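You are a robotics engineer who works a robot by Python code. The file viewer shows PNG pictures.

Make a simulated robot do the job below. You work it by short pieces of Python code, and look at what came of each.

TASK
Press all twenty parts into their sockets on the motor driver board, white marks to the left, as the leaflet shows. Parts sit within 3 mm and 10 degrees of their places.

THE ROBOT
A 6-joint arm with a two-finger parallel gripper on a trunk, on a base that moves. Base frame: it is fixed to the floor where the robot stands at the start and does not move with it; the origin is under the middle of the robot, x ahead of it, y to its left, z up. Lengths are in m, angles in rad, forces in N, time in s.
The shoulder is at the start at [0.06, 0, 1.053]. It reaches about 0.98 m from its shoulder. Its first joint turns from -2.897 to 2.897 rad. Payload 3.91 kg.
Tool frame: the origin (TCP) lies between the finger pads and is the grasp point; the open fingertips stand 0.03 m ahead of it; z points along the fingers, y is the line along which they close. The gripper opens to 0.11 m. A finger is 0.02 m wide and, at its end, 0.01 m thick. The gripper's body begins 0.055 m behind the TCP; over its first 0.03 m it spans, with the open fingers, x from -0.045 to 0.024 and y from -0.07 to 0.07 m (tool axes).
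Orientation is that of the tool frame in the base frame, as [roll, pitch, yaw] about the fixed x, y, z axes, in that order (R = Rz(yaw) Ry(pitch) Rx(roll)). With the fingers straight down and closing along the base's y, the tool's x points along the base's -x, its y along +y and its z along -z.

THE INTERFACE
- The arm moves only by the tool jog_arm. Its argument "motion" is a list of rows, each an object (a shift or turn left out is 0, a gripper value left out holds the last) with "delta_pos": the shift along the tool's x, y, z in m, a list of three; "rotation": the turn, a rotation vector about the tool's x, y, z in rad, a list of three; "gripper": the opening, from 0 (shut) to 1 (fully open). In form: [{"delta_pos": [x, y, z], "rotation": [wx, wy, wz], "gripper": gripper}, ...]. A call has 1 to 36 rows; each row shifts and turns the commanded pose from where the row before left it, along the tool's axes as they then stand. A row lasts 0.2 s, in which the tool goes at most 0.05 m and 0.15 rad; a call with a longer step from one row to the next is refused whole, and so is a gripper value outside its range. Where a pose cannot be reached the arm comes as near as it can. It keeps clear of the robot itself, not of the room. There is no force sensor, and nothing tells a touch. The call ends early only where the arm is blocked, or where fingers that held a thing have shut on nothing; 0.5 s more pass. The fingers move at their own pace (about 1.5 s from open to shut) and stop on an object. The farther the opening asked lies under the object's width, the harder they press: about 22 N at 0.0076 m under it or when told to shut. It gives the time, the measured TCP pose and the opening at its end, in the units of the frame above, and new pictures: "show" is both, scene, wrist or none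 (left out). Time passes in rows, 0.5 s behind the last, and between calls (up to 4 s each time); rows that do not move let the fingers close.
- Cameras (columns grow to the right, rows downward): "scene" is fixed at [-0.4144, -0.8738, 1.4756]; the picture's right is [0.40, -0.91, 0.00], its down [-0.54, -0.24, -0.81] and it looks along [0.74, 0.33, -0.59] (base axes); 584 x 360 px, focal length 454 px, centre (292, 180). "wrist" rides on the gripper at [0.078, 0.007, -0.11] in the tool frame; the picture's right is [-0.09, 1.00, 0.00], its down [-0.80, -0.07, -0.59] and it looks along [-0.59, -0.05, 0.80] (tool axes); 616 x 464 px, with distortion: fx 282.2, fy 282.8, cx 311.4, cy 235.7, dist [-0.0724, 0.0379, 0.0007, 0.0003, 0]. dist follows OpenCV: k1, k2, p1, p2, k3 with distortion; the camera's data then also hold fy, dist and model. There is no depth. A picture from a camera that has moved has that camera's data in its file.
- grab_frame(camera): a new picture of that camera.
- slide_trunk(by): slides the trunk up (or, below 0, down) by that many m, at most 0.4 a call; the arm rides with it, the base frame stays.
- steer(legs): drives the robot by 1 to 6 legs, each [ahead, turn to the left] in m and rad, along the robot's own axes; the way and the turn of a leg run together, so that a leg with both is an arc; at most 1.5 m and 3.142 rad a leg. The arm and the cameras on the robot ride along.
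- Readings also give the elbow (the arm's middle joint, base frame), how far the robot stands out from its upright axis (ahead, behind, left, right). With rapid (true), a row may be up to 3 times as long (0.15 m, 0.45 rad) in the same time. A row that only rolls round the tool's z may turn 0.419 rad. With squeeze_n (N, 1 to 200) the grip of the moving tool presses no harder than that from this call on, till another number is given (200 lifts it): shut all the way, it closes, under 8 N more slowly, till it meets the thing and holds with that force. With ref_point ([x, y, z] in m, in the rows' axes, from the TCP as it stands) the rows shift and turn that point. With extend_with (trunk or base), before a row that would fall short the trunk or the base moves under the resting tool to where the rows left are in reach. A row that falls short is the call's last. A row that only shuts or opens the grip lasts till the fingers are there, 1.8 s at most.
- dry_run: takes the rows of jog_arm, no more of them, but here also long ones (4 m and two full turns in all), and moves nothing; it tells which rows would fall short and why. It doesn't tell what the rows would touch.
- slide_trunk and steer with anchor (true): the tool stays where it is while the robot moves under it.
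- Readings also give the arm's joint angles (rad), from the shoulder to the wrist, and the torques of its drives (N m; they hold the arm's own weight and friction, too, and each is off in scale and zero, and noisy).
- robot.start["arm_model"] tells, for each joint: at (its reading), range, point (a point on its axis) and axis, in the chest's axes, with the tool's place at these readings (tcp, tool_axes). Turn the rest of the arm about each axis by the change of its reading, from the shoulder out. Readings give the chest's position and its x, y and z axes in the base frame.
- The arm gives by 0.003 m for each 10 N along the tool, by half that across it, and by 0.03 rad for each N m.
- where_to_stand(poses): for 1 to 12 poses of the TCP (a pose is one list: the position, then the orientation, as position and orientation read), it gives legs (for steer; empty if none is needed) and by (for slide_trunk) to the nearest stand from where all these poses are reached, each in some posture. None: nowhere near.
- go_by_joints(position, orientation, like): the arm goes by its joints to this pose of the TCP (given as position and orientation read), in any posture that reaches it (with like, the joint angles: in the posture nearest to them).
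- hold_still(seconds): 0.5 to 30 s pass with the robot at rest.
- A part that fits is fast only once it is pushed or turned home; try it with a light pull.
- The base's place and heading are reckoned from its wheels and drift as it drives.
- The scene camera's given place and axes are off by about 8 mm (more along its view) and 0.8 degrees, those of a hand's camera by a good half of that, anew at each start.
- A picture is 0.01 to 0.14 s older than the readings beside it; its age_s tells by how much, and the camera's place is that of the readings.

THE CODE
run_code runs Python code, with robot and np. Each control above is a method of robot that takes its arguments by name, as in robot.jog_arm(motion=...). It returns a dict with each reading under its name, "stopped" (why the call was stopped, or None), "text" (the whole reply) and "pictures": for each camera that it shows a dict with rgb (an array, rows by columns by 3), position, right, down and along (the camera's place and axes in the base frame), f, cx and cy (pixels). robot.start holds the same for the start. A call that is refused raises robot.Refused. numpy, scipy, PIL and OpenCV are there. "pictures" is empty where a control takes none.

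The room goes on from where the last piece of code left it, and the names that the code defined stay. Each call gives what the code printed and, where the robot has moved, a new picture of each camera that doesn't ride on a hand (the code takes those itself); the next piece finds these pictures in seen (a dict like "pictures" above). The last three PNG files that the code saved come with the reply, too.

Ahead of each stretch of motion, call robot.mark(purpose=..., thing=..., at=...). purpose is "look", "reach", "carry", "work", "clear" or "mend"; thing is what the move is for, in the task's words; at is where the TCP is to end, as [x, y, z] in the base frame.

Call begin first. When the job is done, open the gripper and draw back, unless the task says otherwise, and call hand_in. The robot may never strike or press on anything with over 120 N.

Request:
begin()

```text
The code runs in /workdir/runs/start0.
time: 0.0
position: [0.4805, 0.124, 1.071]
orientation: [3.14, -0.002, 3.141]
opening: 0.1098
joint angles: [-0.286, 0.171, 0.0, 1.958, 0.0, 1.012, 0.286]
joint torques: [0.16, -13.27, 0.66, -9.35, -0.01, 0.11, 0.07]
elbow: [0.1595, 0.0304, 1.4382]
trunk travel left (down, up): [-0.478, 0.132]
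robot x, y, heading: [-0.0055, 0.0052, 0.002]
stands out: [0.534, 0.26, 0.263, 0.263]
chest position: [0.0004, 0.0009, 1.0524]
chest axes: [[1.0, -0.0001, -0.0001], [0.0001, 1.0, 0.0], [0.0001, 0.0, 1.0]]
at 0 s; pictures: scene
```

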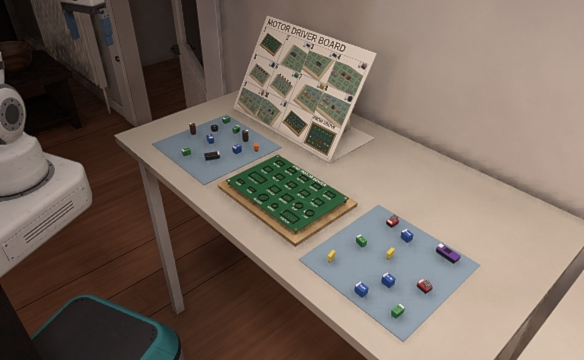

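```python
import cv2, json
from PIL import Image
print({k:v for k,v in robot.start.items() if k not in('pictures',)})
s=robot.grab_frame(camera='scene'); w=robot.grab_frame(camera='wrist')
print(s['text']); print(w['text'])
for r in (s,w):
    for k,p in r['pictures'].items():
        print(k,{a:b for a,b in p.items() if a!='rgb'})
S0=s['pictures']['scene']; W0=w['pictures']['wrist']
Image.fromarray(S0['rgb']).resize((584*3,360*3),Image.LANCZOS).save('s.png')
Image.fromarray(W0['rgb']).resize((616*2,464*2),Image.LANCZOS).save('w.png')
```

```text
{'stopped': None, 'text': 'time: 0.0\nposition: [0.4805, 0.124, 1.071]\norientation: [3.14, -0.002, 3.141]\nopening: 0.1098\njoint angles: [-0.286, 0.171, 0.0, 1.958, 0.0, 1.012, 0.286]\njoint torques: [0.16, -13.27, 0.66, -9.35, -0.01, 0.11, 0.07]\nelbow: [0.1595, 0.0304, 1.4382]\ntrunk travel left (down, up): [-0.478, 0.132]\nrobot x, y, heading: [-0.0055, 0.0052, 0.002]\nstands out: [0.534, 0.26, 0.263, 0.263]\nchest position: [0.0004, 0.0009, 1.0524]\nchest axes: [[1.0, -0.0001, -0.0001], [0.0001, 1.0, 0.0], [0.0001, 0.0, 1.0]]', 'time': 0.0, 'position': [0.4805, 0.124, 1.071], 'orientation': [3.14, -0.002, 3.141], 'opening': 0.1098, 'joint angles': [-0.286, 0.171, 0.0, 1.958, 0.0, 1.012, 0.286], 'joint torques': [0.16, -13.27, 0.66, -9.35, -0.01, 0.11, 0.07], 'elbow': [0.1595, 0.0304, 1.4382], 'trunk travel left (down, up)': [-0.478, 0.132], 'robot x, y, heading': [-0.0055, 0.0052, 0.002], 'stands out': [0.534, 0.26, 0.263, 0.263], 'chest position': [0.0004, 0.0009, 1.0524], 'chest axes': [[1.0, -0.0001, -0.0001], [0.0001, 1.0, 0.0], [0.0001, 0.0, 1.0]], 'arm_model': {'at': [-0.28554, 0.17122, 0.0, 1.95861, 0.0, 1.01194, 0.28554], 'range': [[-2.86234, 2.86234], [-1.46608, 2.05949], [0.0, 0.0], [0.03491, 2.56563], [-2.86234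, 2.86234], [-2.00713, 2.00713], [-3.00197, 3.00197]], 'point': [[0.0599, 0.0, -0.1598], [0.0599, 0.0, 0.0002], [0.0795, 0.0057, 0.1184], [0.161, 0.0296, 0.3879], [0.2765, 0.0635, 0.3572], [0.4812, 0.1236, 0.2238], [0.4812, 0.1236, 0.1538]], 'axis': [[0.0001, 0.0, -1.0], [-0.2816, 0.9595, 0.0], [0.0, 0.0, 0.0], [-0.2816, 0.9595, 0.0], [0.8136, 0.2388, -0.5302], [-0.2817, 0.9595, 0.0], [0.0001, 0.0, -1.0]], 'slides': [False, False, False, False, False, False, False], 'tcp': [0.4812, 0.1236, 0.0188], 'tool_axes': [[-1.0, 0.0, -0.0001], [0.0, 1.0, 0.0], [0.0001, 0.0, -1.0]]}}
taken
taken
scene {'position': array([-0.4144, -0.8738,  1.4756]), 'right': array([ 0.4037, -0.9149,  0.    ]), 'down': array([-0.538 , -0.2374, -0.8088]), 'along': array([ 0.74  ,  0.3265, -0.5881]), 'f': 453.5, 'cx': 292.0, 'cy': 180.0, 'age_s': 0.045}
wrist {'position': array([0.4038, 0.1302, 1.182 ]), 'right': array([0.0871, 0.9962, 0.0015]), 'down': array([ 0.8005, -0.0709,  0.5952]), 'along': array([ 0.5929, -0.0506, -0.8036]), 'f': 282.2, 'cx': 311.4, 'cy': 235.7, 'fy': 282.8, 'dist': array([-0.0724,  0.0379,  0.0007,  0.0003,  0.    ]), 'model': 'radial', 'age_s': 0.043}
at 0 s; pictures: s.png, w.png
```

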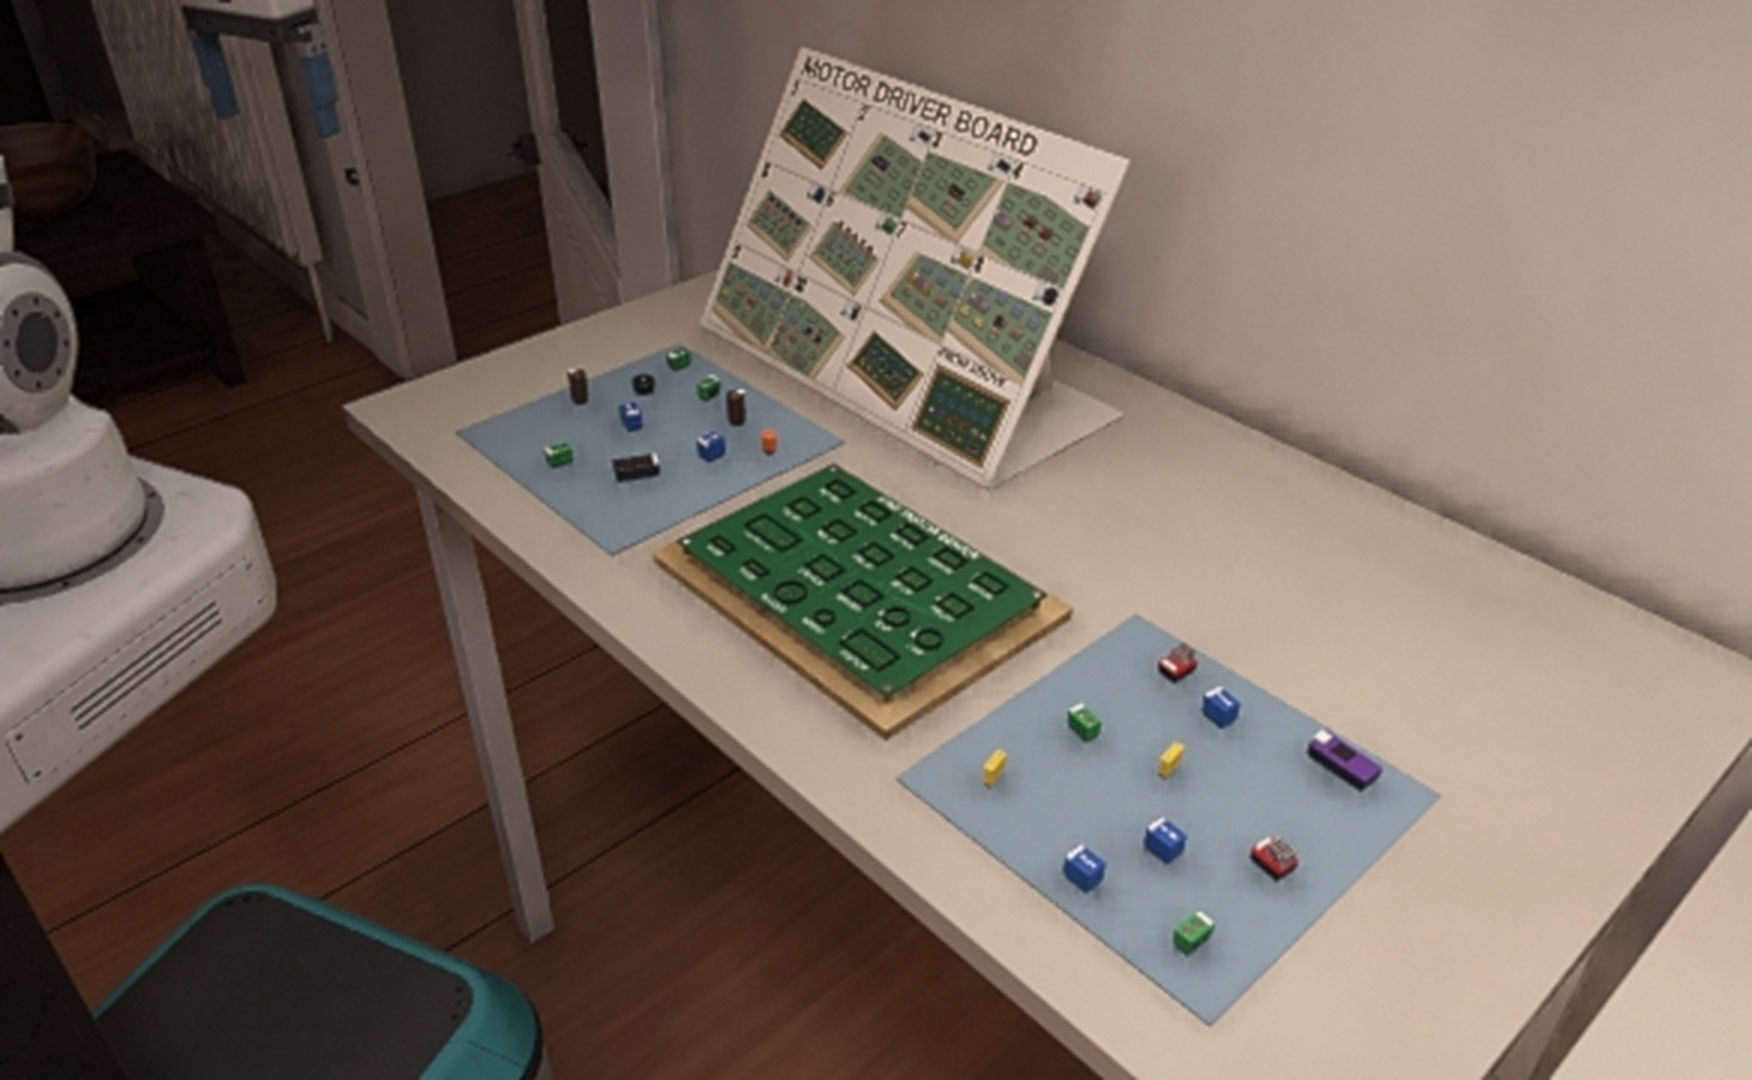

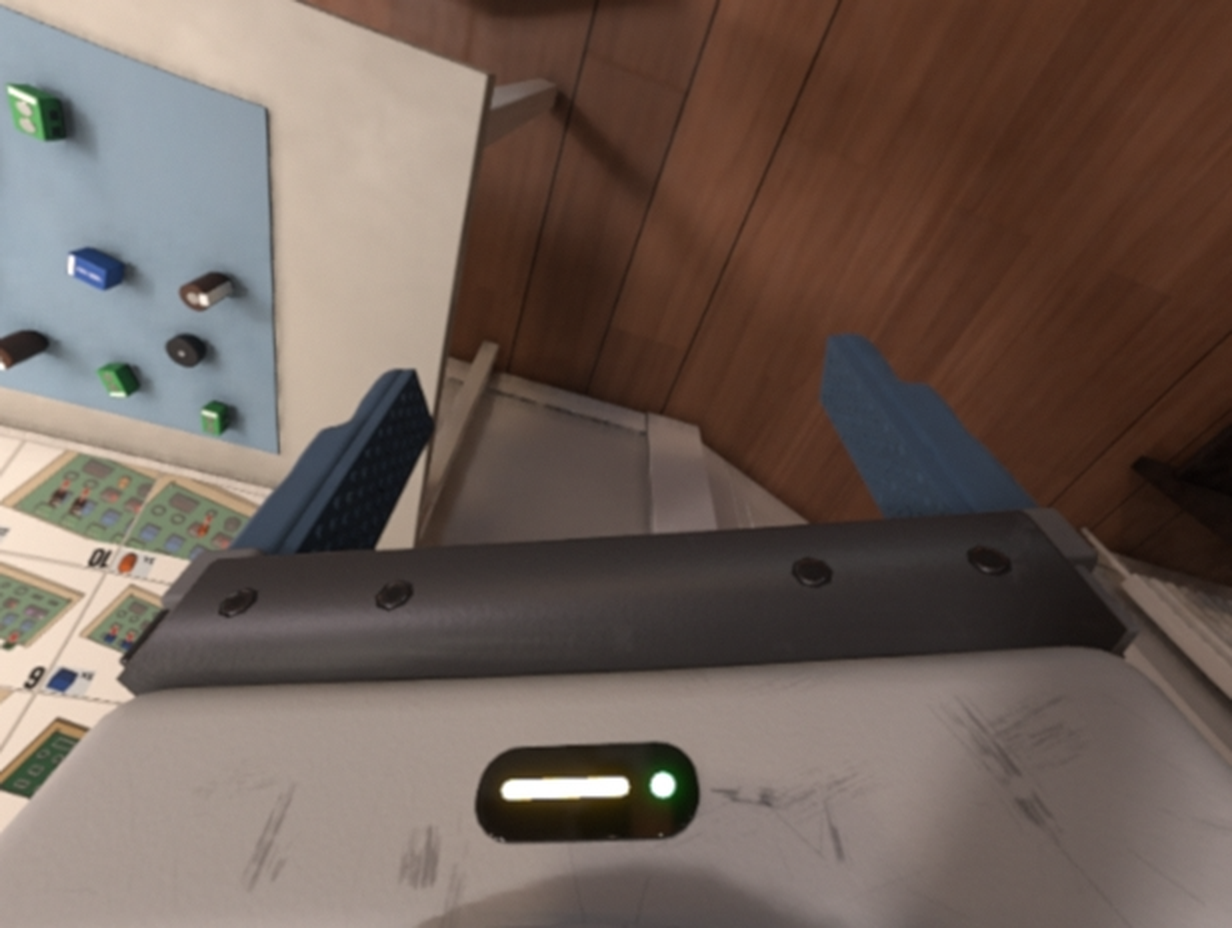

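```python
from scipy.spatial.transform import Rotation as Rot
from scipy.optimize import least_squares
np.set_printoptions(precision=4,suppress=True,linewidth=160)
def Kof(p): return np.array([[p['f'],0,p['cx']],[0,p.get('fy',p['f']),p['cy']],[0,0,1.]])
def Rof(p):
    M=np.array([p['right'],p['down'],p['along']]).T
    u,_,vt=np.linalg.svd(M); return u@vt
def ray(p,uv):
    uv=np.array(uv,float).reshape(-1,1,2)
    n=cv2.undistortPoints(uv,Kof(p),np.array(p.get('dist',np.zeros(5)),float)).reshape(-1,2)
    d=np.c_[n,np.ones(len(n))]@Rof(p).T
    return d/np.linalg.norm(d,axis=1)[:,None]
def onz(p,uv,z):
    d=ray(p,uv); o=np.array(p['position']); return o+d*((z-o[2])/d[:,2])[:,None]
def proj(p,X):
    X=np.array(X,float).reshape(-1,3); c=(X-p['position'])@Rof(p)
    x=c[:,0]/c[:,2]; y=c[:,1]/c[:,2]; k1,k2,p1,p2,k3=p.get('dist',np.zeros(5))
    r2=x*x+y*y; f=1+k1*r2+k2*r2*r2+k3*r2**3
    xd=x*f+2*p1*x*y+p2*(r2+2*x*x); yd=y*f+p1*(r2+2*y*y)+2*p2*x*y
    return np.c_[p['f']*xd+p['cx'],p.get('fy',p['f'])*yd+p['cy']]
def tri(obs):
    A=np.zeros((3,3));b=np.zeros(3);L=[]
    for p,uv in obs:
        d=ray(p,uv)[0];M=np.eye(3)-np.outer(d,d);A+=M;b+=M@p['position'];L.append((M,p['position']))
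    X=np.linalg.solve(A,b);return X,[float(np.linalg.norm(M@(X-o))) for M,o in L]
for a,b in [((345,407),(490,74)),((457,433),(267,107)),((685,343),(278,452)),((643,381),(182,350))]:
    print(tri([(S0,np.array(a)/3-.33),(W0,np.array(b)/2-.25)]))
im=S0['rgb']
Image.fromarray(im[5:175,225:395]).resize((1360,1360),Image.LANCZOS).save('a.png')
```

```text
(array([0.407 , 0.0529, 0.8123]), [0.007748271658355177, 0.0077482716583552914])
(array([ 0.4099, -0.0771,  0.8121]), [0.007958186455489227, 0.007958186455489225])
(array([ 0.6454, -0.1831,  0.809 ]), [0.010945131391063566, 0.010945131391063675])
(array([ 0.5428, -0.1989,  0.8236]), [0.008384707827459691, 0.008384707827459625])
at 0 s; pictures: a.png
```

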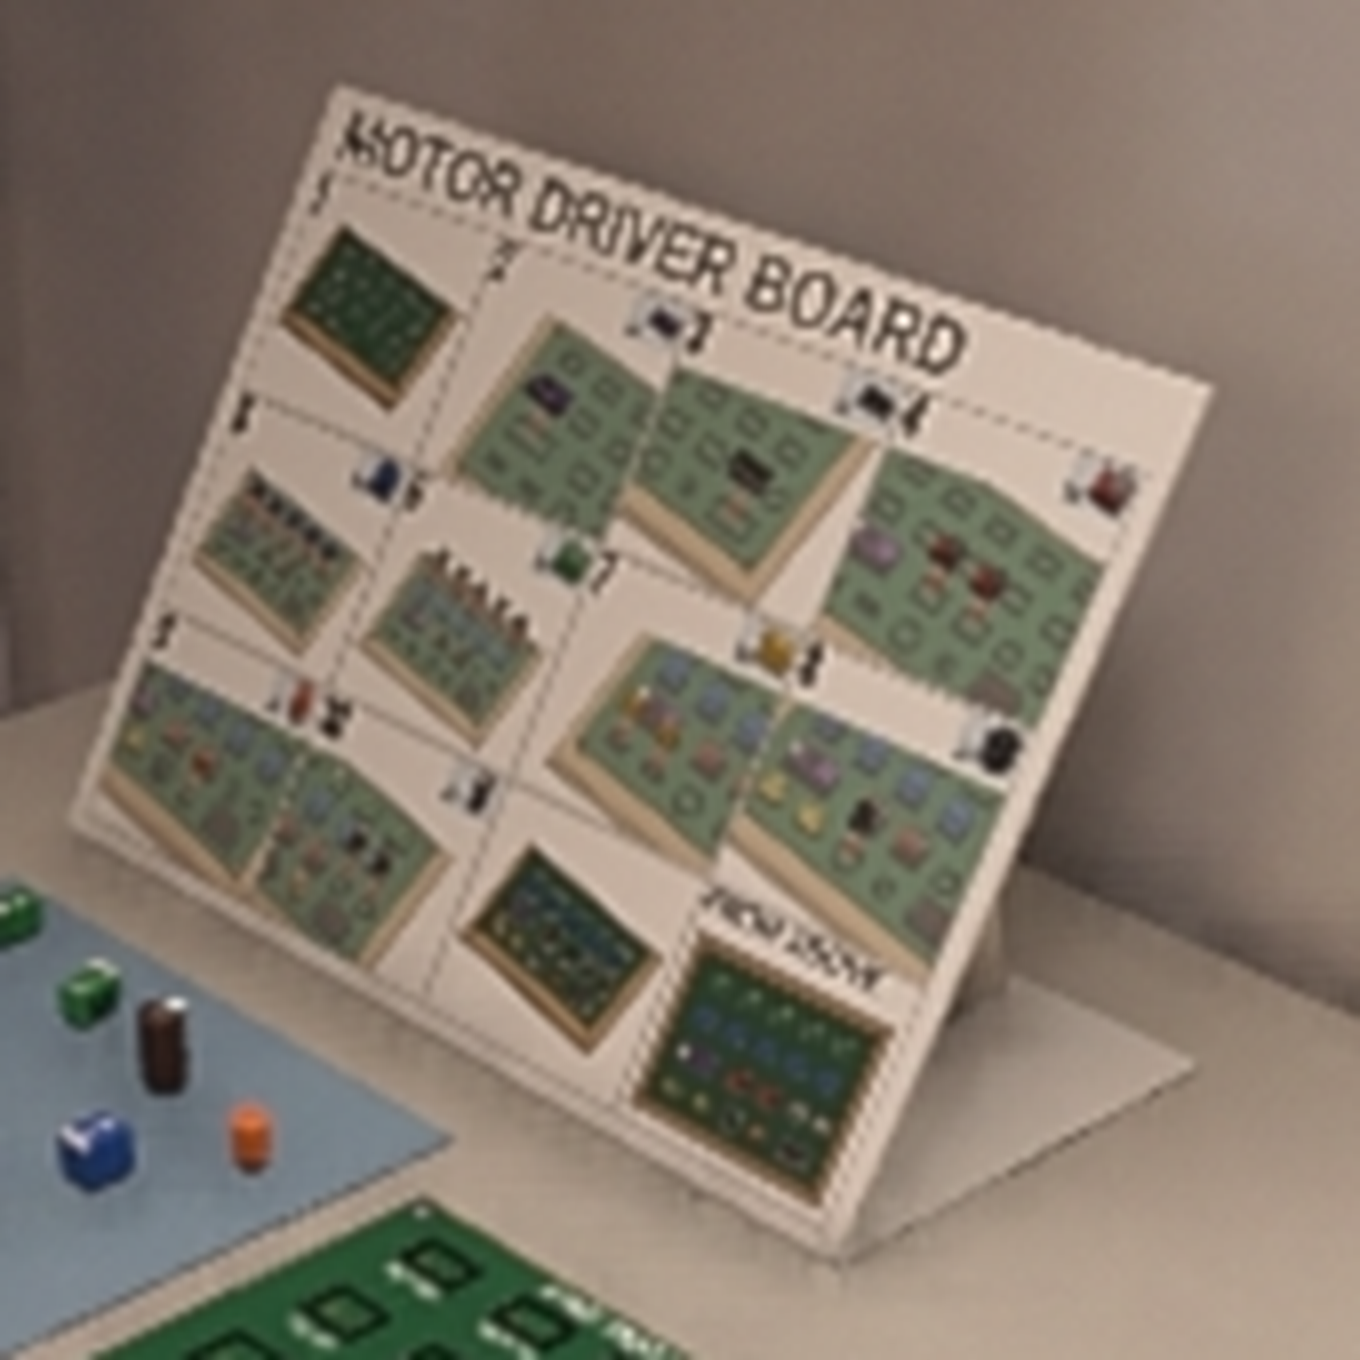

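```python
def avg(cam,n=6):
    ps=[robot.grab_frame(camera=cam)['pictures'][cam] for _ in range(n)]
    p=dict(ps[-1]); p['rgb']=np.clip(np.mean([q['rgb'].astype(float) for q in ps],0)+.5,0,255).astype(np.uint8); return p
S0=avg('scene',10); W0=avg('wrist',6)
def ortho(p,c,size,z,res=0.0005,ang=0.,grid=None):
    # image up = direction ang (from base x), image right = to the right of it
    f=np.array([np.cos(ang),np.sin(ang)]); r=np.array([np.sin(ang),-np.cos(ang)])
    W=int(size[0]/res);H=int(size[1]/res)
    u,v=np.meshgrid((np.arange(W)-W/2)*res,(H/2-np.arange(H))*res)
    X=np.c_[np.array(c)[:2]+u.reshape(-1,1)*r+v.reshape(-1,1)*f,np.full(W*H,z)]
    m=proj(p,X).astype(np.float32).reshape(H,W,2)
    return cv2.remap(p['rgb'],m[...,0],m[...,1],cv2.INTER_CUBIC)
pts={'tab':(345,407),'tab2':(1135,1078),'mL':(457,433),'mL2':(614,553),'mL3':(845,442),'mR':(898,778),'mR2':(1210,1024),'mR3':(1440,796),'mR4':(1135,614),'w1':(655,562),'w2':(886,737),'w3':(1072,616),'l1':(702,325),'l2':(990,486),'l3':(1123,415)}
for k,v in pts.items(): print(k,onz(S0,np.array(v)/3-.33,0.81))
print('leg',onz(S0,np.array([540,940])/3,0)); print('bin',[onz(S0,np.array([260,888])/3,z) for z in (0.2,0.3,0.4)],[onz(S0,np.array([520,1000])/3,z) for z in (0.2,0.3,0.4)])
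o=ortho(S0,(0.35,-0.5),(1.4,1.0),0.81,0.001)
Image.fromarray(o).save('a.png')
print(proj(S0,[[0,0,0],[0.26,-0.26,0.0],[0.26,-0.26,0.3],[0.06,0,1.05]])*3)
```

```text
tab [[0.4171 0.0526 0.81  ]]
tab2 [[ 0.0288 -0.8303  0.81  ]]
mL [[ 0.4217 -0.0762  0.81  ]]
mL2 [[ 0.3205 -0.3133  0.81  ]]
mL3 [[ 0.5536 -0.4144  0.81  ]]
mR [[ 0.1814 -0.6263  0.81  ]]
mR2 [[ 0.0782 -0.8599  0.81  ]]
mR3 [[ 0.3111 -0.9607  0.81  ]]
mR4 [[ 0.4158 -0.726   0.81  ]]
w1 [[ 0.3235 -0.3506  0.81  ]]
w2 [[ 0.2139 -0.6034  0.81  ]]
w3 [[ 0.3938 -0.682   0.81  ]]
l1 [[ 0.7056 -0.1761  0.81  ]]
l2 [[ 0.5387 -0.5621  0.81  ]]
l3 [[ 0.7047 -0.6364  0.81  ]]
leg [[ 0.447  -0.0114  0.    ]]
bin [array([[0.2589, 0.2174, 0.2   ]]), array([[0.2061, 0.1318, 0.3   ]]), array([[0.1533, 0.0463, 0.4   ]])] [array([[ 0.2555, -0.1548,  0.2   ]]), array([[ 0.203 , -0.2111,  0.3   ]]), array([[ 0.1504, -0.2675,  0.4   ]])]
[[ 286.8017 1251.2178]
 [ 624.8325 1134.5803]
 [ 592.9747  972.644 ]
 [ -56.8475  358.2377]]
at 0 s; pictures: a.png
```

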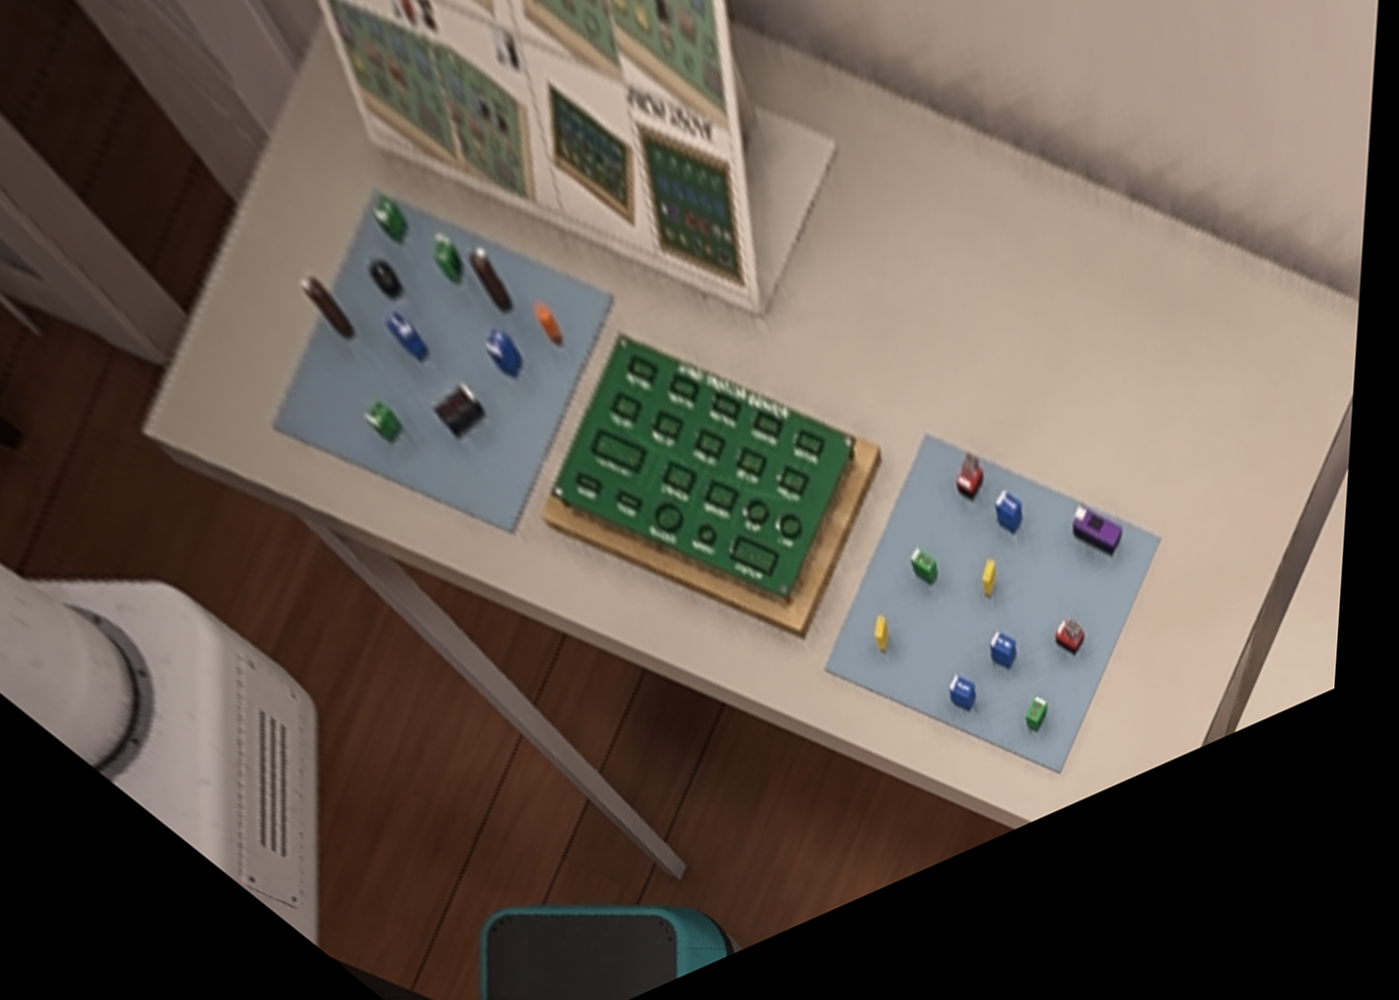

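```python
A0=np.deg2rad(-23.6)
poses=[[x,y,z,np.pi,0,np.pi+A0] for x,y in [(0.61,-0.195),(0.31,-0.90),(0.13,-0.84),(0.36,-0.515),(0.42,-0.19),(0.21,-0.68)] for z in (0.84,0.98)]
print(robot.where_to_stand(poses=poses))
import time
```

```text
{'stopped': None, 'text': 'legs: [[0.0, -1.326], [0.3092, 0.0], [0.0, 1.326]]\nby: 0.1', 'legs': [[0.0, -1.326], [0.3092, 0.0], [0.0, 1.326]], 'by': 0.1, 'pictures': {}}
at 0 s; pictures: scene
```

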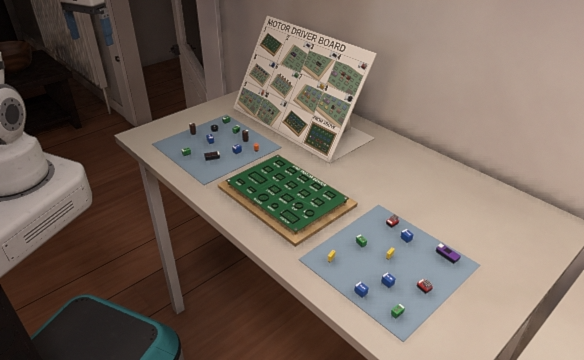

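```python
robot.mark(purpose='reach',thing='stand in front of the motor driver board',at=[0.405,-0.39,1.071])
r=robot.steer(legs=[[0,-1.83]])
print(r['text'])
w=robot.grab_frame(camera='wrist')['pictures']['wrist']
Image.fromarray(w['rgb'][::-1,::-1]).resize((616*2,464*2),Image.LANCZOS).save('w.png')
```

```text
time: 5.0
position: [0.0195, -0.5107, 1.0708]
orientation: [3.139, -0.002, 1.293]
opening: 0.1098
joint angles: [-0.283, 0.169, 0.0, 1.96, 0.002, 1.012, 0.281]
joint torques: [0.35, -13.16, 0.61, -9.16, 0.04, 0.11, 0.02]
elbow: [0.0197, -0.1761, 1.4392]
trunk travel left (down, up): [-0.478, 0.132]
robot x, y, heading: [0.0362, -0.0165, -1.847]
stands out: [0.534, 0.26, 0.263, 0.263]
chest position: [0.033, -0.0147, 1.0522]
chest axes: [[-0.2735, -0.9619, -0.0005], [0.9619, -0.2735, 0.0], [-0.0001, -0.0005, 1.0]]
at 5 s; pictures: scene, w.png
```

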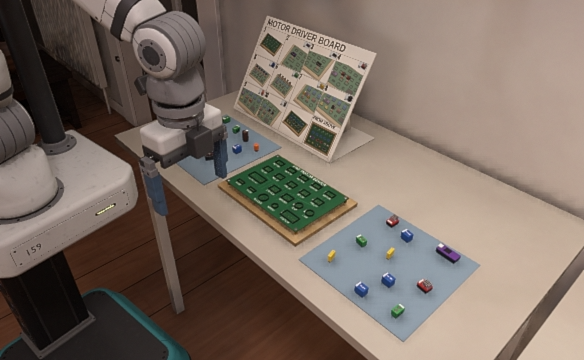

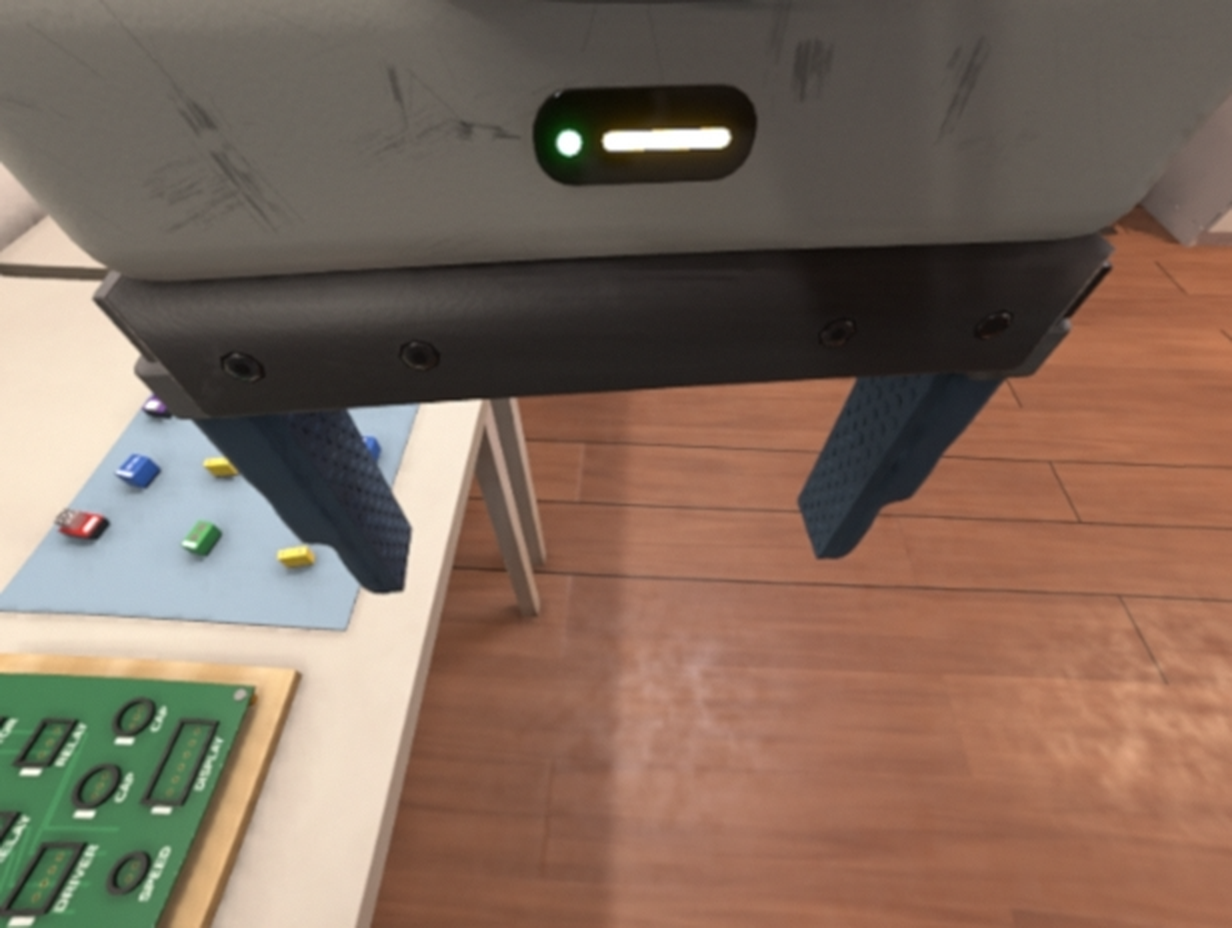

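```python
Wturn=avg('wrist',4)
S1=seen['scene']
def Rz(a): return Rot.from_euler('z',a).as_matrix()
def f(x):
    a,b,h,h2=x
    P=lambda v:Rz(-1.847)@v+[0.033,-0.0147,0]
    return np.r_[proj(S0,[a,-b,h])[0]-[82,165],proj(S0,P([a,b,h]))[0]-[131,168],proj(S0,[a,-b,h2])[0]-[91,202],proj(S0,P([a,b,h2]))[0]-[136,204]]
q=least_squares(f,[0.2,0.13,0.85,0.78]);print(q.x,q.fun)
Image.fromarray(S1['rgb']).resize((584*3,360*3),Image.LANCZOS).save('s.png')
```

```text
[0.1433 0.176  0.9315 0.8347] [ 14.8657   2.9189 -18.4572  -2.3166  16.7811   1.486  -13.4855  -2.8617]
at 5 s; pictures: s.png
```

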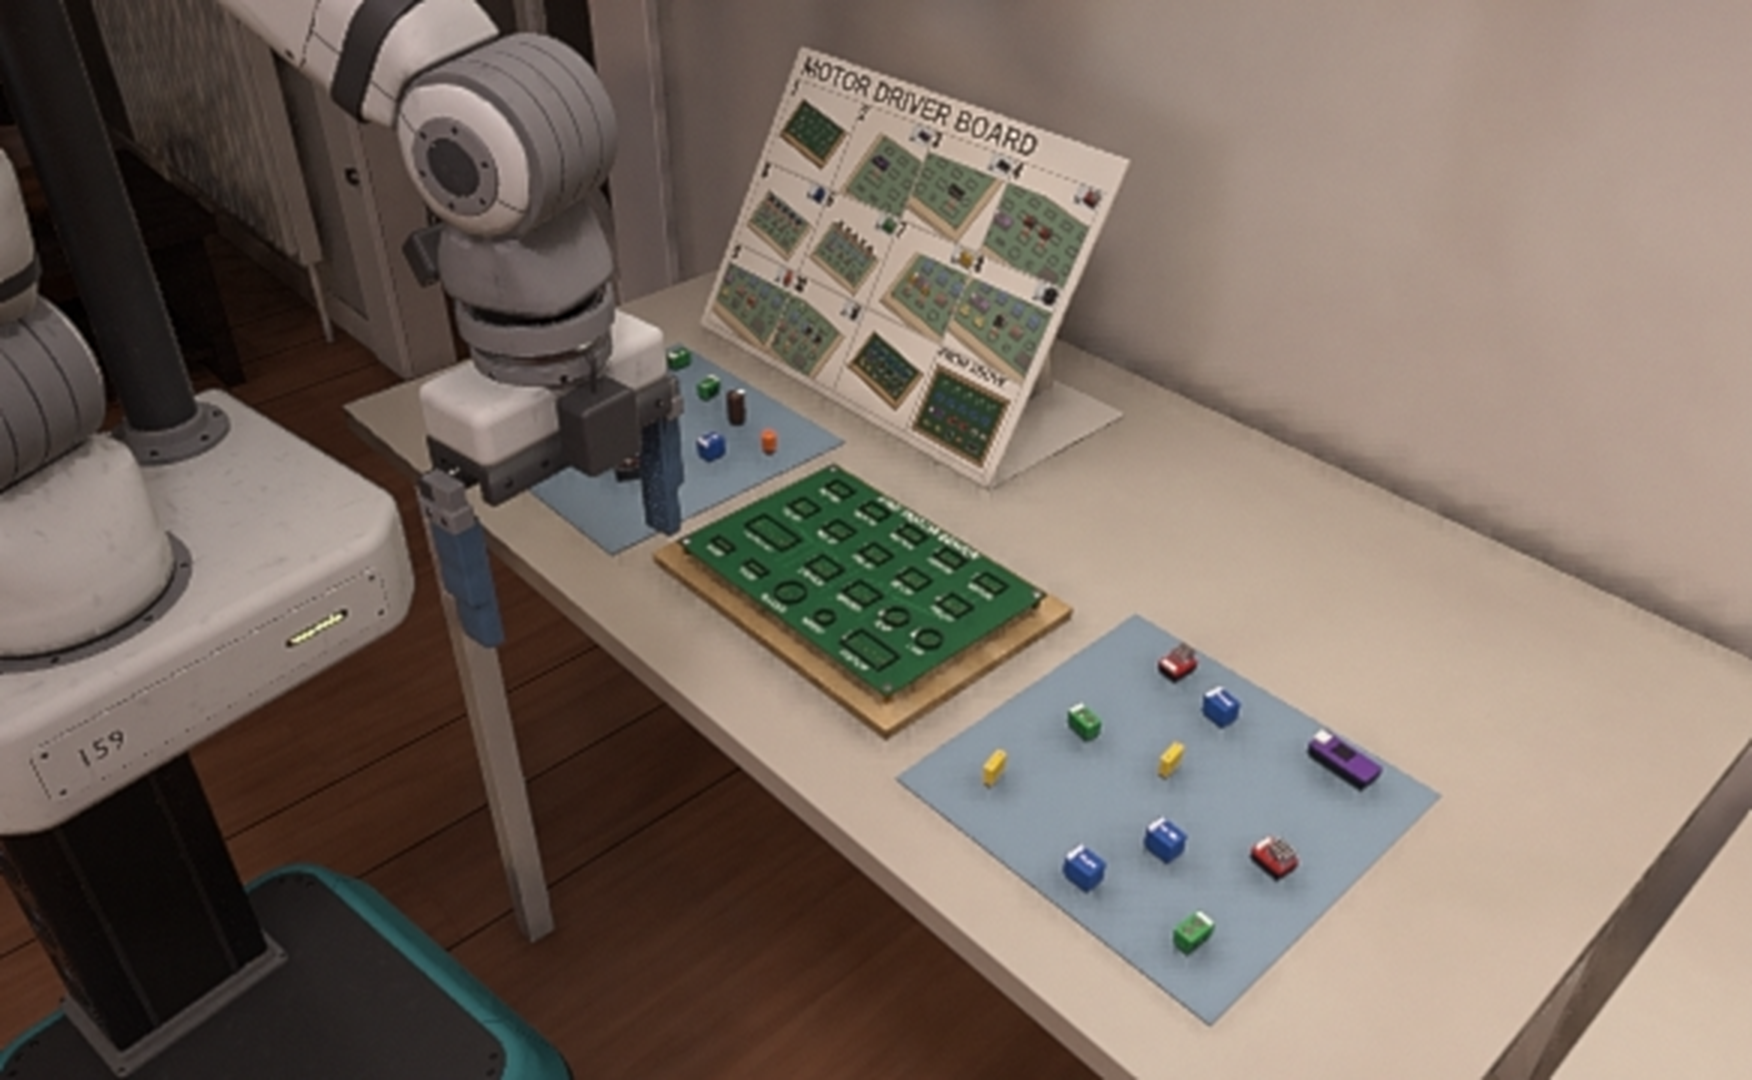

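```python
U=np.array([np.cos(A0),np.sin(A0),0]);V=np.array([-np.sin(A0),np.cos(A0),0])
unflip=lambda uv:np.array([615,463])-(np.array(uv)/2-.25)
for uv in [(362,925),(480,410),(298,672),(345,629)]:
    X=onz(Wturn,unflip(uv),0.81)[0];print(X,X@U,X@V)
for uv in [(490,74),(300,2),(267,107),(278,452)]:
    X=onz(W0,np.array(uv)/2-.25,0.81)[0];print(X,X@U,X@V)
for uv in [(390,495),(210,392)]:
    X=onz(S0,np.array(uv)/3,0.89)[0];print(Rz(1.847)@(X-[0.033,-0.0147,0]))
```

```text
[ 0.1767 -0.4559  0.81  ] 0.34445966127440236 -0.34702652579299986
[ 0.0364 -0.7777  0.81  ] 0.3447614636484914 -0.6981076450946949
[ 0.2005 -0.6011  0.81  ] 0.42440686669155075 -0.4705904571116208
[ 0.1682 -0.6197  0.81  ] 0.40223872977674396 -0.5005706276738385
[0.4009 0.0574 0.81  ] 0.3444375030030302 0.21307985975447982
[ 0.3618 -0.034   0.81  ] 0.3451098131496155 0.11371810533272585
[ 0.4038 -0.0725  0.81  ] 0.3990160438336205 0.09521340890031953
[ 0.6332 -0.1724  0.81  ] 0.649213991030469 0.09550941266624483
[0.1104 0.2316 0.89  ]
[-0.1448  0.2253  0.89  ]
at 5 s; pictures: none, as the robot has not moved
```

```python
r=robot.steer(legs=[[0.32,-0.36],[0,1.78]])
print(r['text'])
c=np.array(r['chest position']);print(c@U,c@V)
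W1=avg('wrist',6)
Image.fromarray(W1['rgb'][::-1,::-1]).resize((616*2,464*2),Image.LANCZOS).save('w.png')
```

```text
time: 12.4
position: [0.3749, -0.404, 1.0712]
orientation: [3.141, -0.002, 2.716]
opening: 0.1098
joint angles: [-0.283, 0.171, 0.0, 1.958, 0.002, 1.016, 0.283]
joint torques: [0.36, -13.48, 0.54, -9.41, -0.03, 0.09, 0.09]
elbow: [0.045, -0.3561, 1.44]
trunk travel left (down, up): [-0.478, 0.132]
robot x, y, heading: [-0.1155, -0.3166, -0.424]
stands out: [0.534, 0.26, 0.263, 0.263]
chest position: [-0.114, -0.3167, 1.054]
chest axes: [[0.9105, -0.4136, 0.0001], [0.4136, 0.9105, -0.0001], [-0.0001, 0.0001, 1.0]]
0.022325187440673303 -0.3358518661638473
at 12 s; pictures: scene, w.png
```

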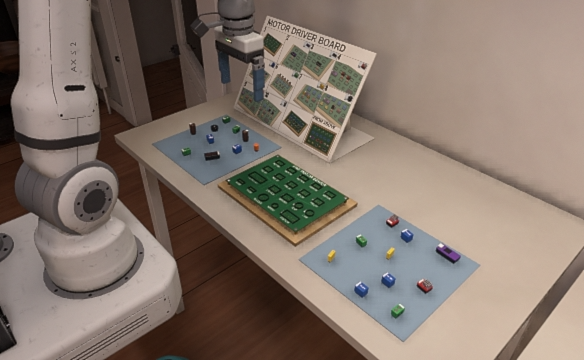

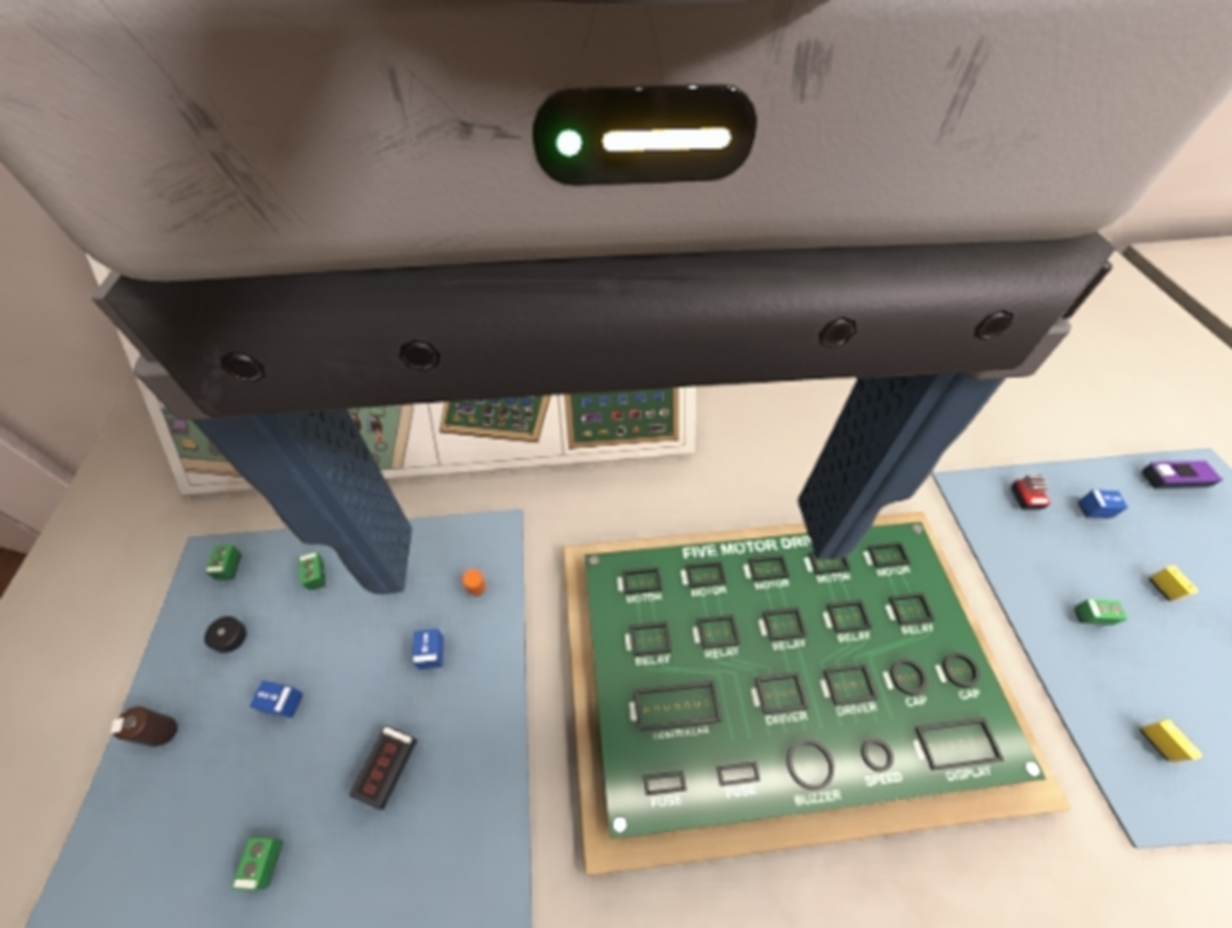

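```python
import pickle
from scipy.interpolate import CubicSpline, PchipInterpolator
from scipy.spatial.transform import Slerp
RT=Rz(A0); D=np.diag([-1.,1,-1])
B=lambda t:RT@np.array(t,float)      # table -> base
T=lambda b:np.array(b,float)@RT      # base -> table
Rtool=lambda psi:Rz(A0+psi)@D
def meas(r): return np.array(r['position']),Rot.from_euler('xyz',r['orientation']).as_matrix()
def yawof(R):
    M=RT.T@R@D; return np.arctan2(M[1,0]-M[0,1],M[0,0]+M[1,1])
class St: pass
st=St(); st.P,st.R=meas(r); st.last=r; st.log=[]; st.pics=[]; st.psi=yawof(st.R)
def send(poses,grips=None,**kw):
    rows=[];P,R=st.P,st.R
    for i,(p,Rn) in enumerate(poses):
        row={'delta_pos':[float(x) for x in R.T@(p-P)],'rotation':[float(x) for x in Rot.from_matrix(R.T@Rn).as_rotvec()]}
        if grips is not None and grips[i] is not None: row['gripper']=float(np.clip(grips[i]/0.11,0,1))
        rows.append(row);P,R=p,Rn
    r=robot.jog_arm(motion=rows,**kw)
    st.P,st.R=P,R; st.last=r
    mp,mR=meas(r)
    e=T(mp-P)*1000; er=T(Rot.from_matrix(mR@R.T).as_rotvec())*1000
    st.log.append(dict(P=P,R=R,r={k:v for k,v in r.items() if k!='pictures'}))
    print('t%.1f'%r['time'],'at',T(mp),'yaw %.1f'%np.rad2deg(yawof(mR)),'err mm',e.round(1),'mrad',er.round(1),'open',r['opening'],'chest z',r['chest position'][2],'STOP '+str(r['stopped']) if r['stopped'] else '')
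    return r
def path(way,psi=None,vmax=0.04,rot=(0,1),n=None,round_=0.03,nmin=3):
    # way: table-frame points; rounded corners, eased speed; yaw turns between the fractions rot of the time
    pts=[st.P]+[B(w) for w in way]
    cur=[pts[0]]
    for a,b,c in zip(pts[:-2],pts[1:-1],pts[2:]):
        la,lc=np.linalg.norm(a-b),np.linalg.norm(c-b)
        p0=b+(a-b)*min(round_/la,.5);p1=b+(c-b)*min(2*round_/lc,.5)
        cur+=[(1-t)**2*p0+2*t*(1-t)*b+t*t*p1 for t in np.linspace(0,1,12)]
    cur=np.array(cur+[pts[-1]]); s=np.r_[0,np.cumsum(np.linalg.norm(np.diff(cur,axis=0),axis=1)+1e-9)]
    dpsi=0 if psi is None else psi-st.psi
    Rend=st.R if psi is None else st.tilt@Rtool(psi)
    corr=Rot.from_matrix(Rend@(Rz(dpsi)@st.R).T).as_rotvec()
    def ease(t,a=0.3):
        t=np.clip(t,0,1);v=1/(1-a)
        return np.where(t<a,v*t*t/(2*a),np.where(t>1-a,1-v*(1-t)**2/(2*a),v*(t-a/2)))
    if n is None: n=int(max(nmin,np.ceil(s[-1]/0.7/vmax),np.ceil(abs(dpsi)/0.85/0.145/(rot[1]-rot[0]))))
    t=np.arange(1,n+1)/n; sp=ease(t)*s[-1]; fr=ease((t-rot[0])/(rot[1]-rot[0]),0.15)
    return [(np.array([np.interp(x,s,cur[:,k]) for k in range(3)]),Rot.from_rotvec(corr*f).as_matrix()@Rz(dpsi*f)@st.R) for x,f in zip(sp,fr)]
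st.tilt=np.eye(3)
def go(way,psi=None,grip=None,gfrom=0.,squeeze=None,**kw):
    ps=path(way,psi,**kw)
    g=[grip if (i+1)/len(ps)>gfrom else None for i in range(len(ps))]
    r=send(ps,g,**({} if squeeze is None else {'squeeze_n':squeeze}))
    if psi is not None: st.psi=psi
    return r
def snap(name,n=6,save=True):
    p=avg('wrist',n); p['name']=name; p['P'],p['R']=meas(st.last); p['cP'],p['cR']=st.P.copy(),st.R.copy(); p['open']=st.last['opening']; p['q']=st.last['joint angles']
    st.pics.append(p); print('pic',len(st.pics)-1,name)
    if save: Image.fromarray(p['rgb'][:300][::-1,::-1]).resize((616*3,300*3),Image.LANCZOS).save('w.png')
    return p
p=snap('stand')
for k,uv in dict(purple=(1182,475),b1=(620,824),b2=(1032,768),b3=(594,561),b4=(916,528),m1=(1133,846),m2=(936,474),m3=(523,510),m4=(188,537)).items(): print(k,T(onz(p,unflip(uv),0.81 if k[0]=='m' else 0.825)[0]))
robot.mark(purpose='reach',thing='controller (passing over the board)',at=list(B([0.625,-0.69,0.89])))
go([[0.505,-0.32,0.955]],0.)
p=snap('board')
```

```text
pic 0 stand
purple [ 0.6224 -0.6906  0.825 ]
b1 [ 0.4422 -0.2209  0.825 ]
b2 [ 0.4426 -0.4588  0.825 ]
b3 [ 0.599  -0.2208  0.825 ]
b4 [ 0.5998 -0.457   0.825 ]
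m1 [ 0.4032 -0.5024  0.81  ]
m2 [ 0.653  -0.5053  0.81  ]
m3 [ 0.6541 -0.1709  0.81  ]
m4 [0.6547 0.0838 0.81  ]
t14.0 at [ 0.5044 -0.3187  0.9559] yaw -0.3 err mm [-0.6  1.3  0.9] mrad [-0.4  2.  -5.7] open 0.1098 chest z 1.054 
pic 1 board
at 14 s; pictures: scene, w.png
```

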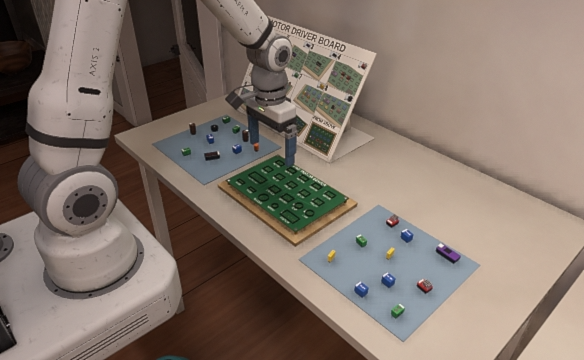

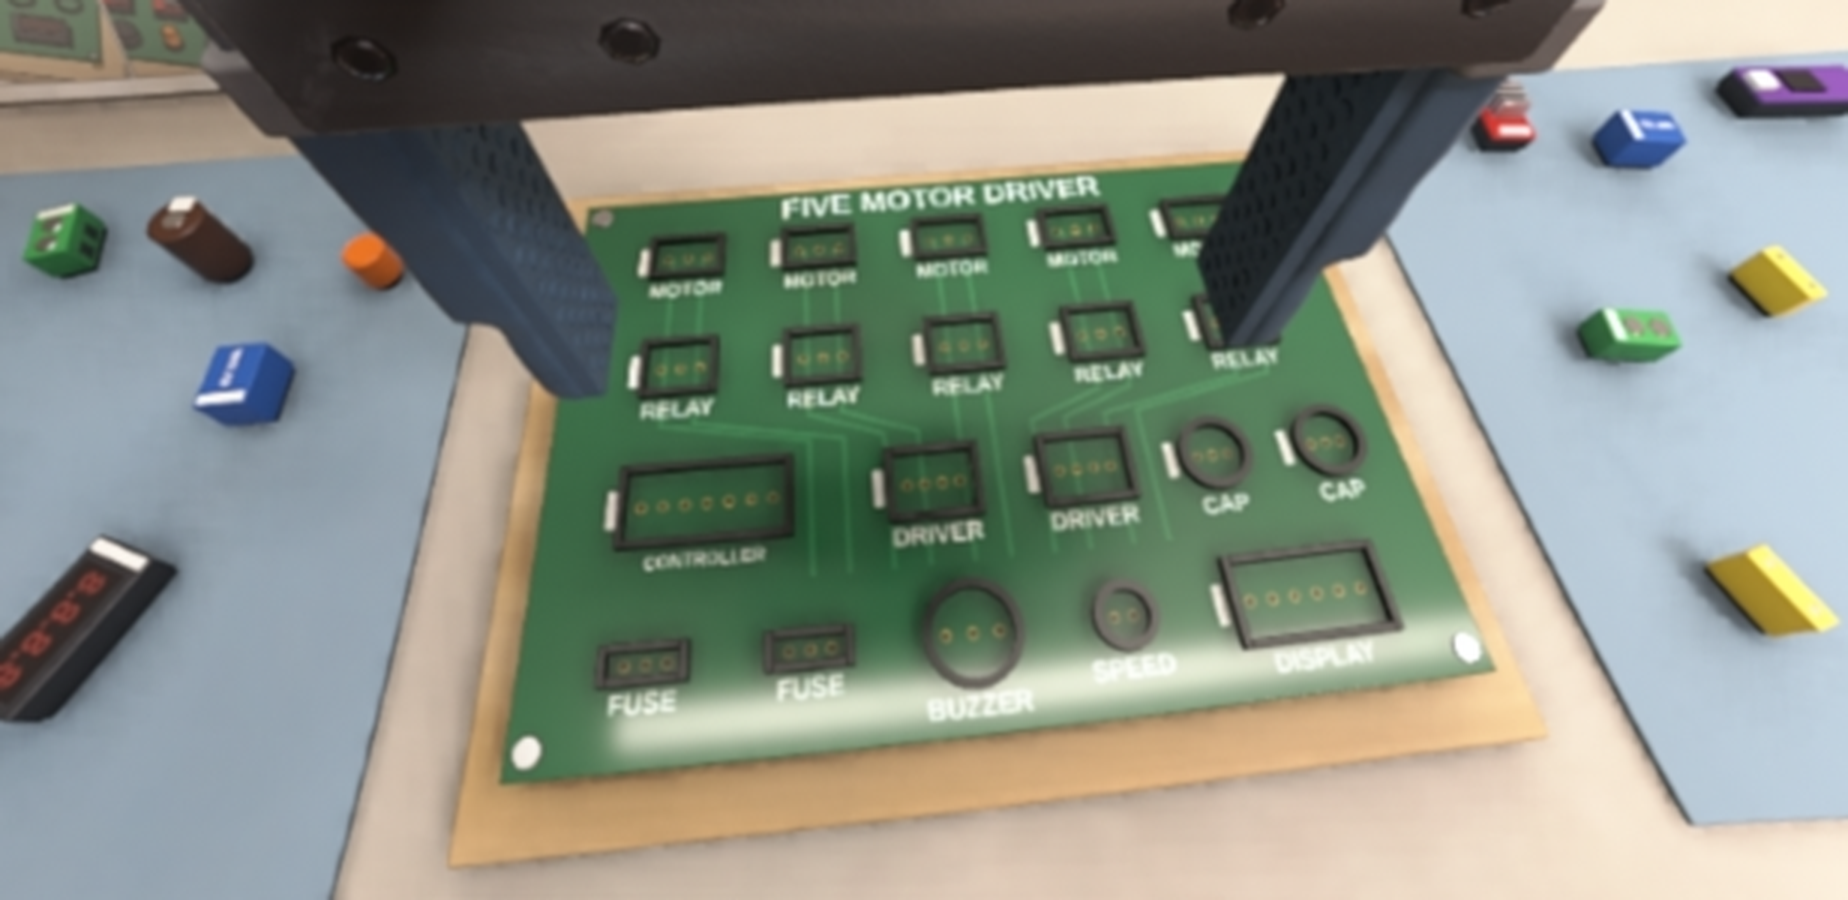

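```python
go([[0.505,-0.46,0.95]]); p=snap('board right'); Image.open('w.png').save('a.png')
go([[0.515,-0.63,0.945]]); p=snap('mat right')
```

```text
t15.7 at [ 0.506  -0.4581  0.9503] yaw -0.2 err mm [1.  1.9 0.3] mrad [-0.4  2.  -3.7] open 0.1098 chest z 1.054 
pic 2 board right
t17.5 at [ 0.5142 -0.6308  0.9453] yaw -0.2 err mm [-0.8 -0.8  0.3] mrad [-0.4  2.  -3.7] open 0.1098 chest z 1.054 
pic 3 mat right
at 18 s; pictures: scene, a.png, w.png
```

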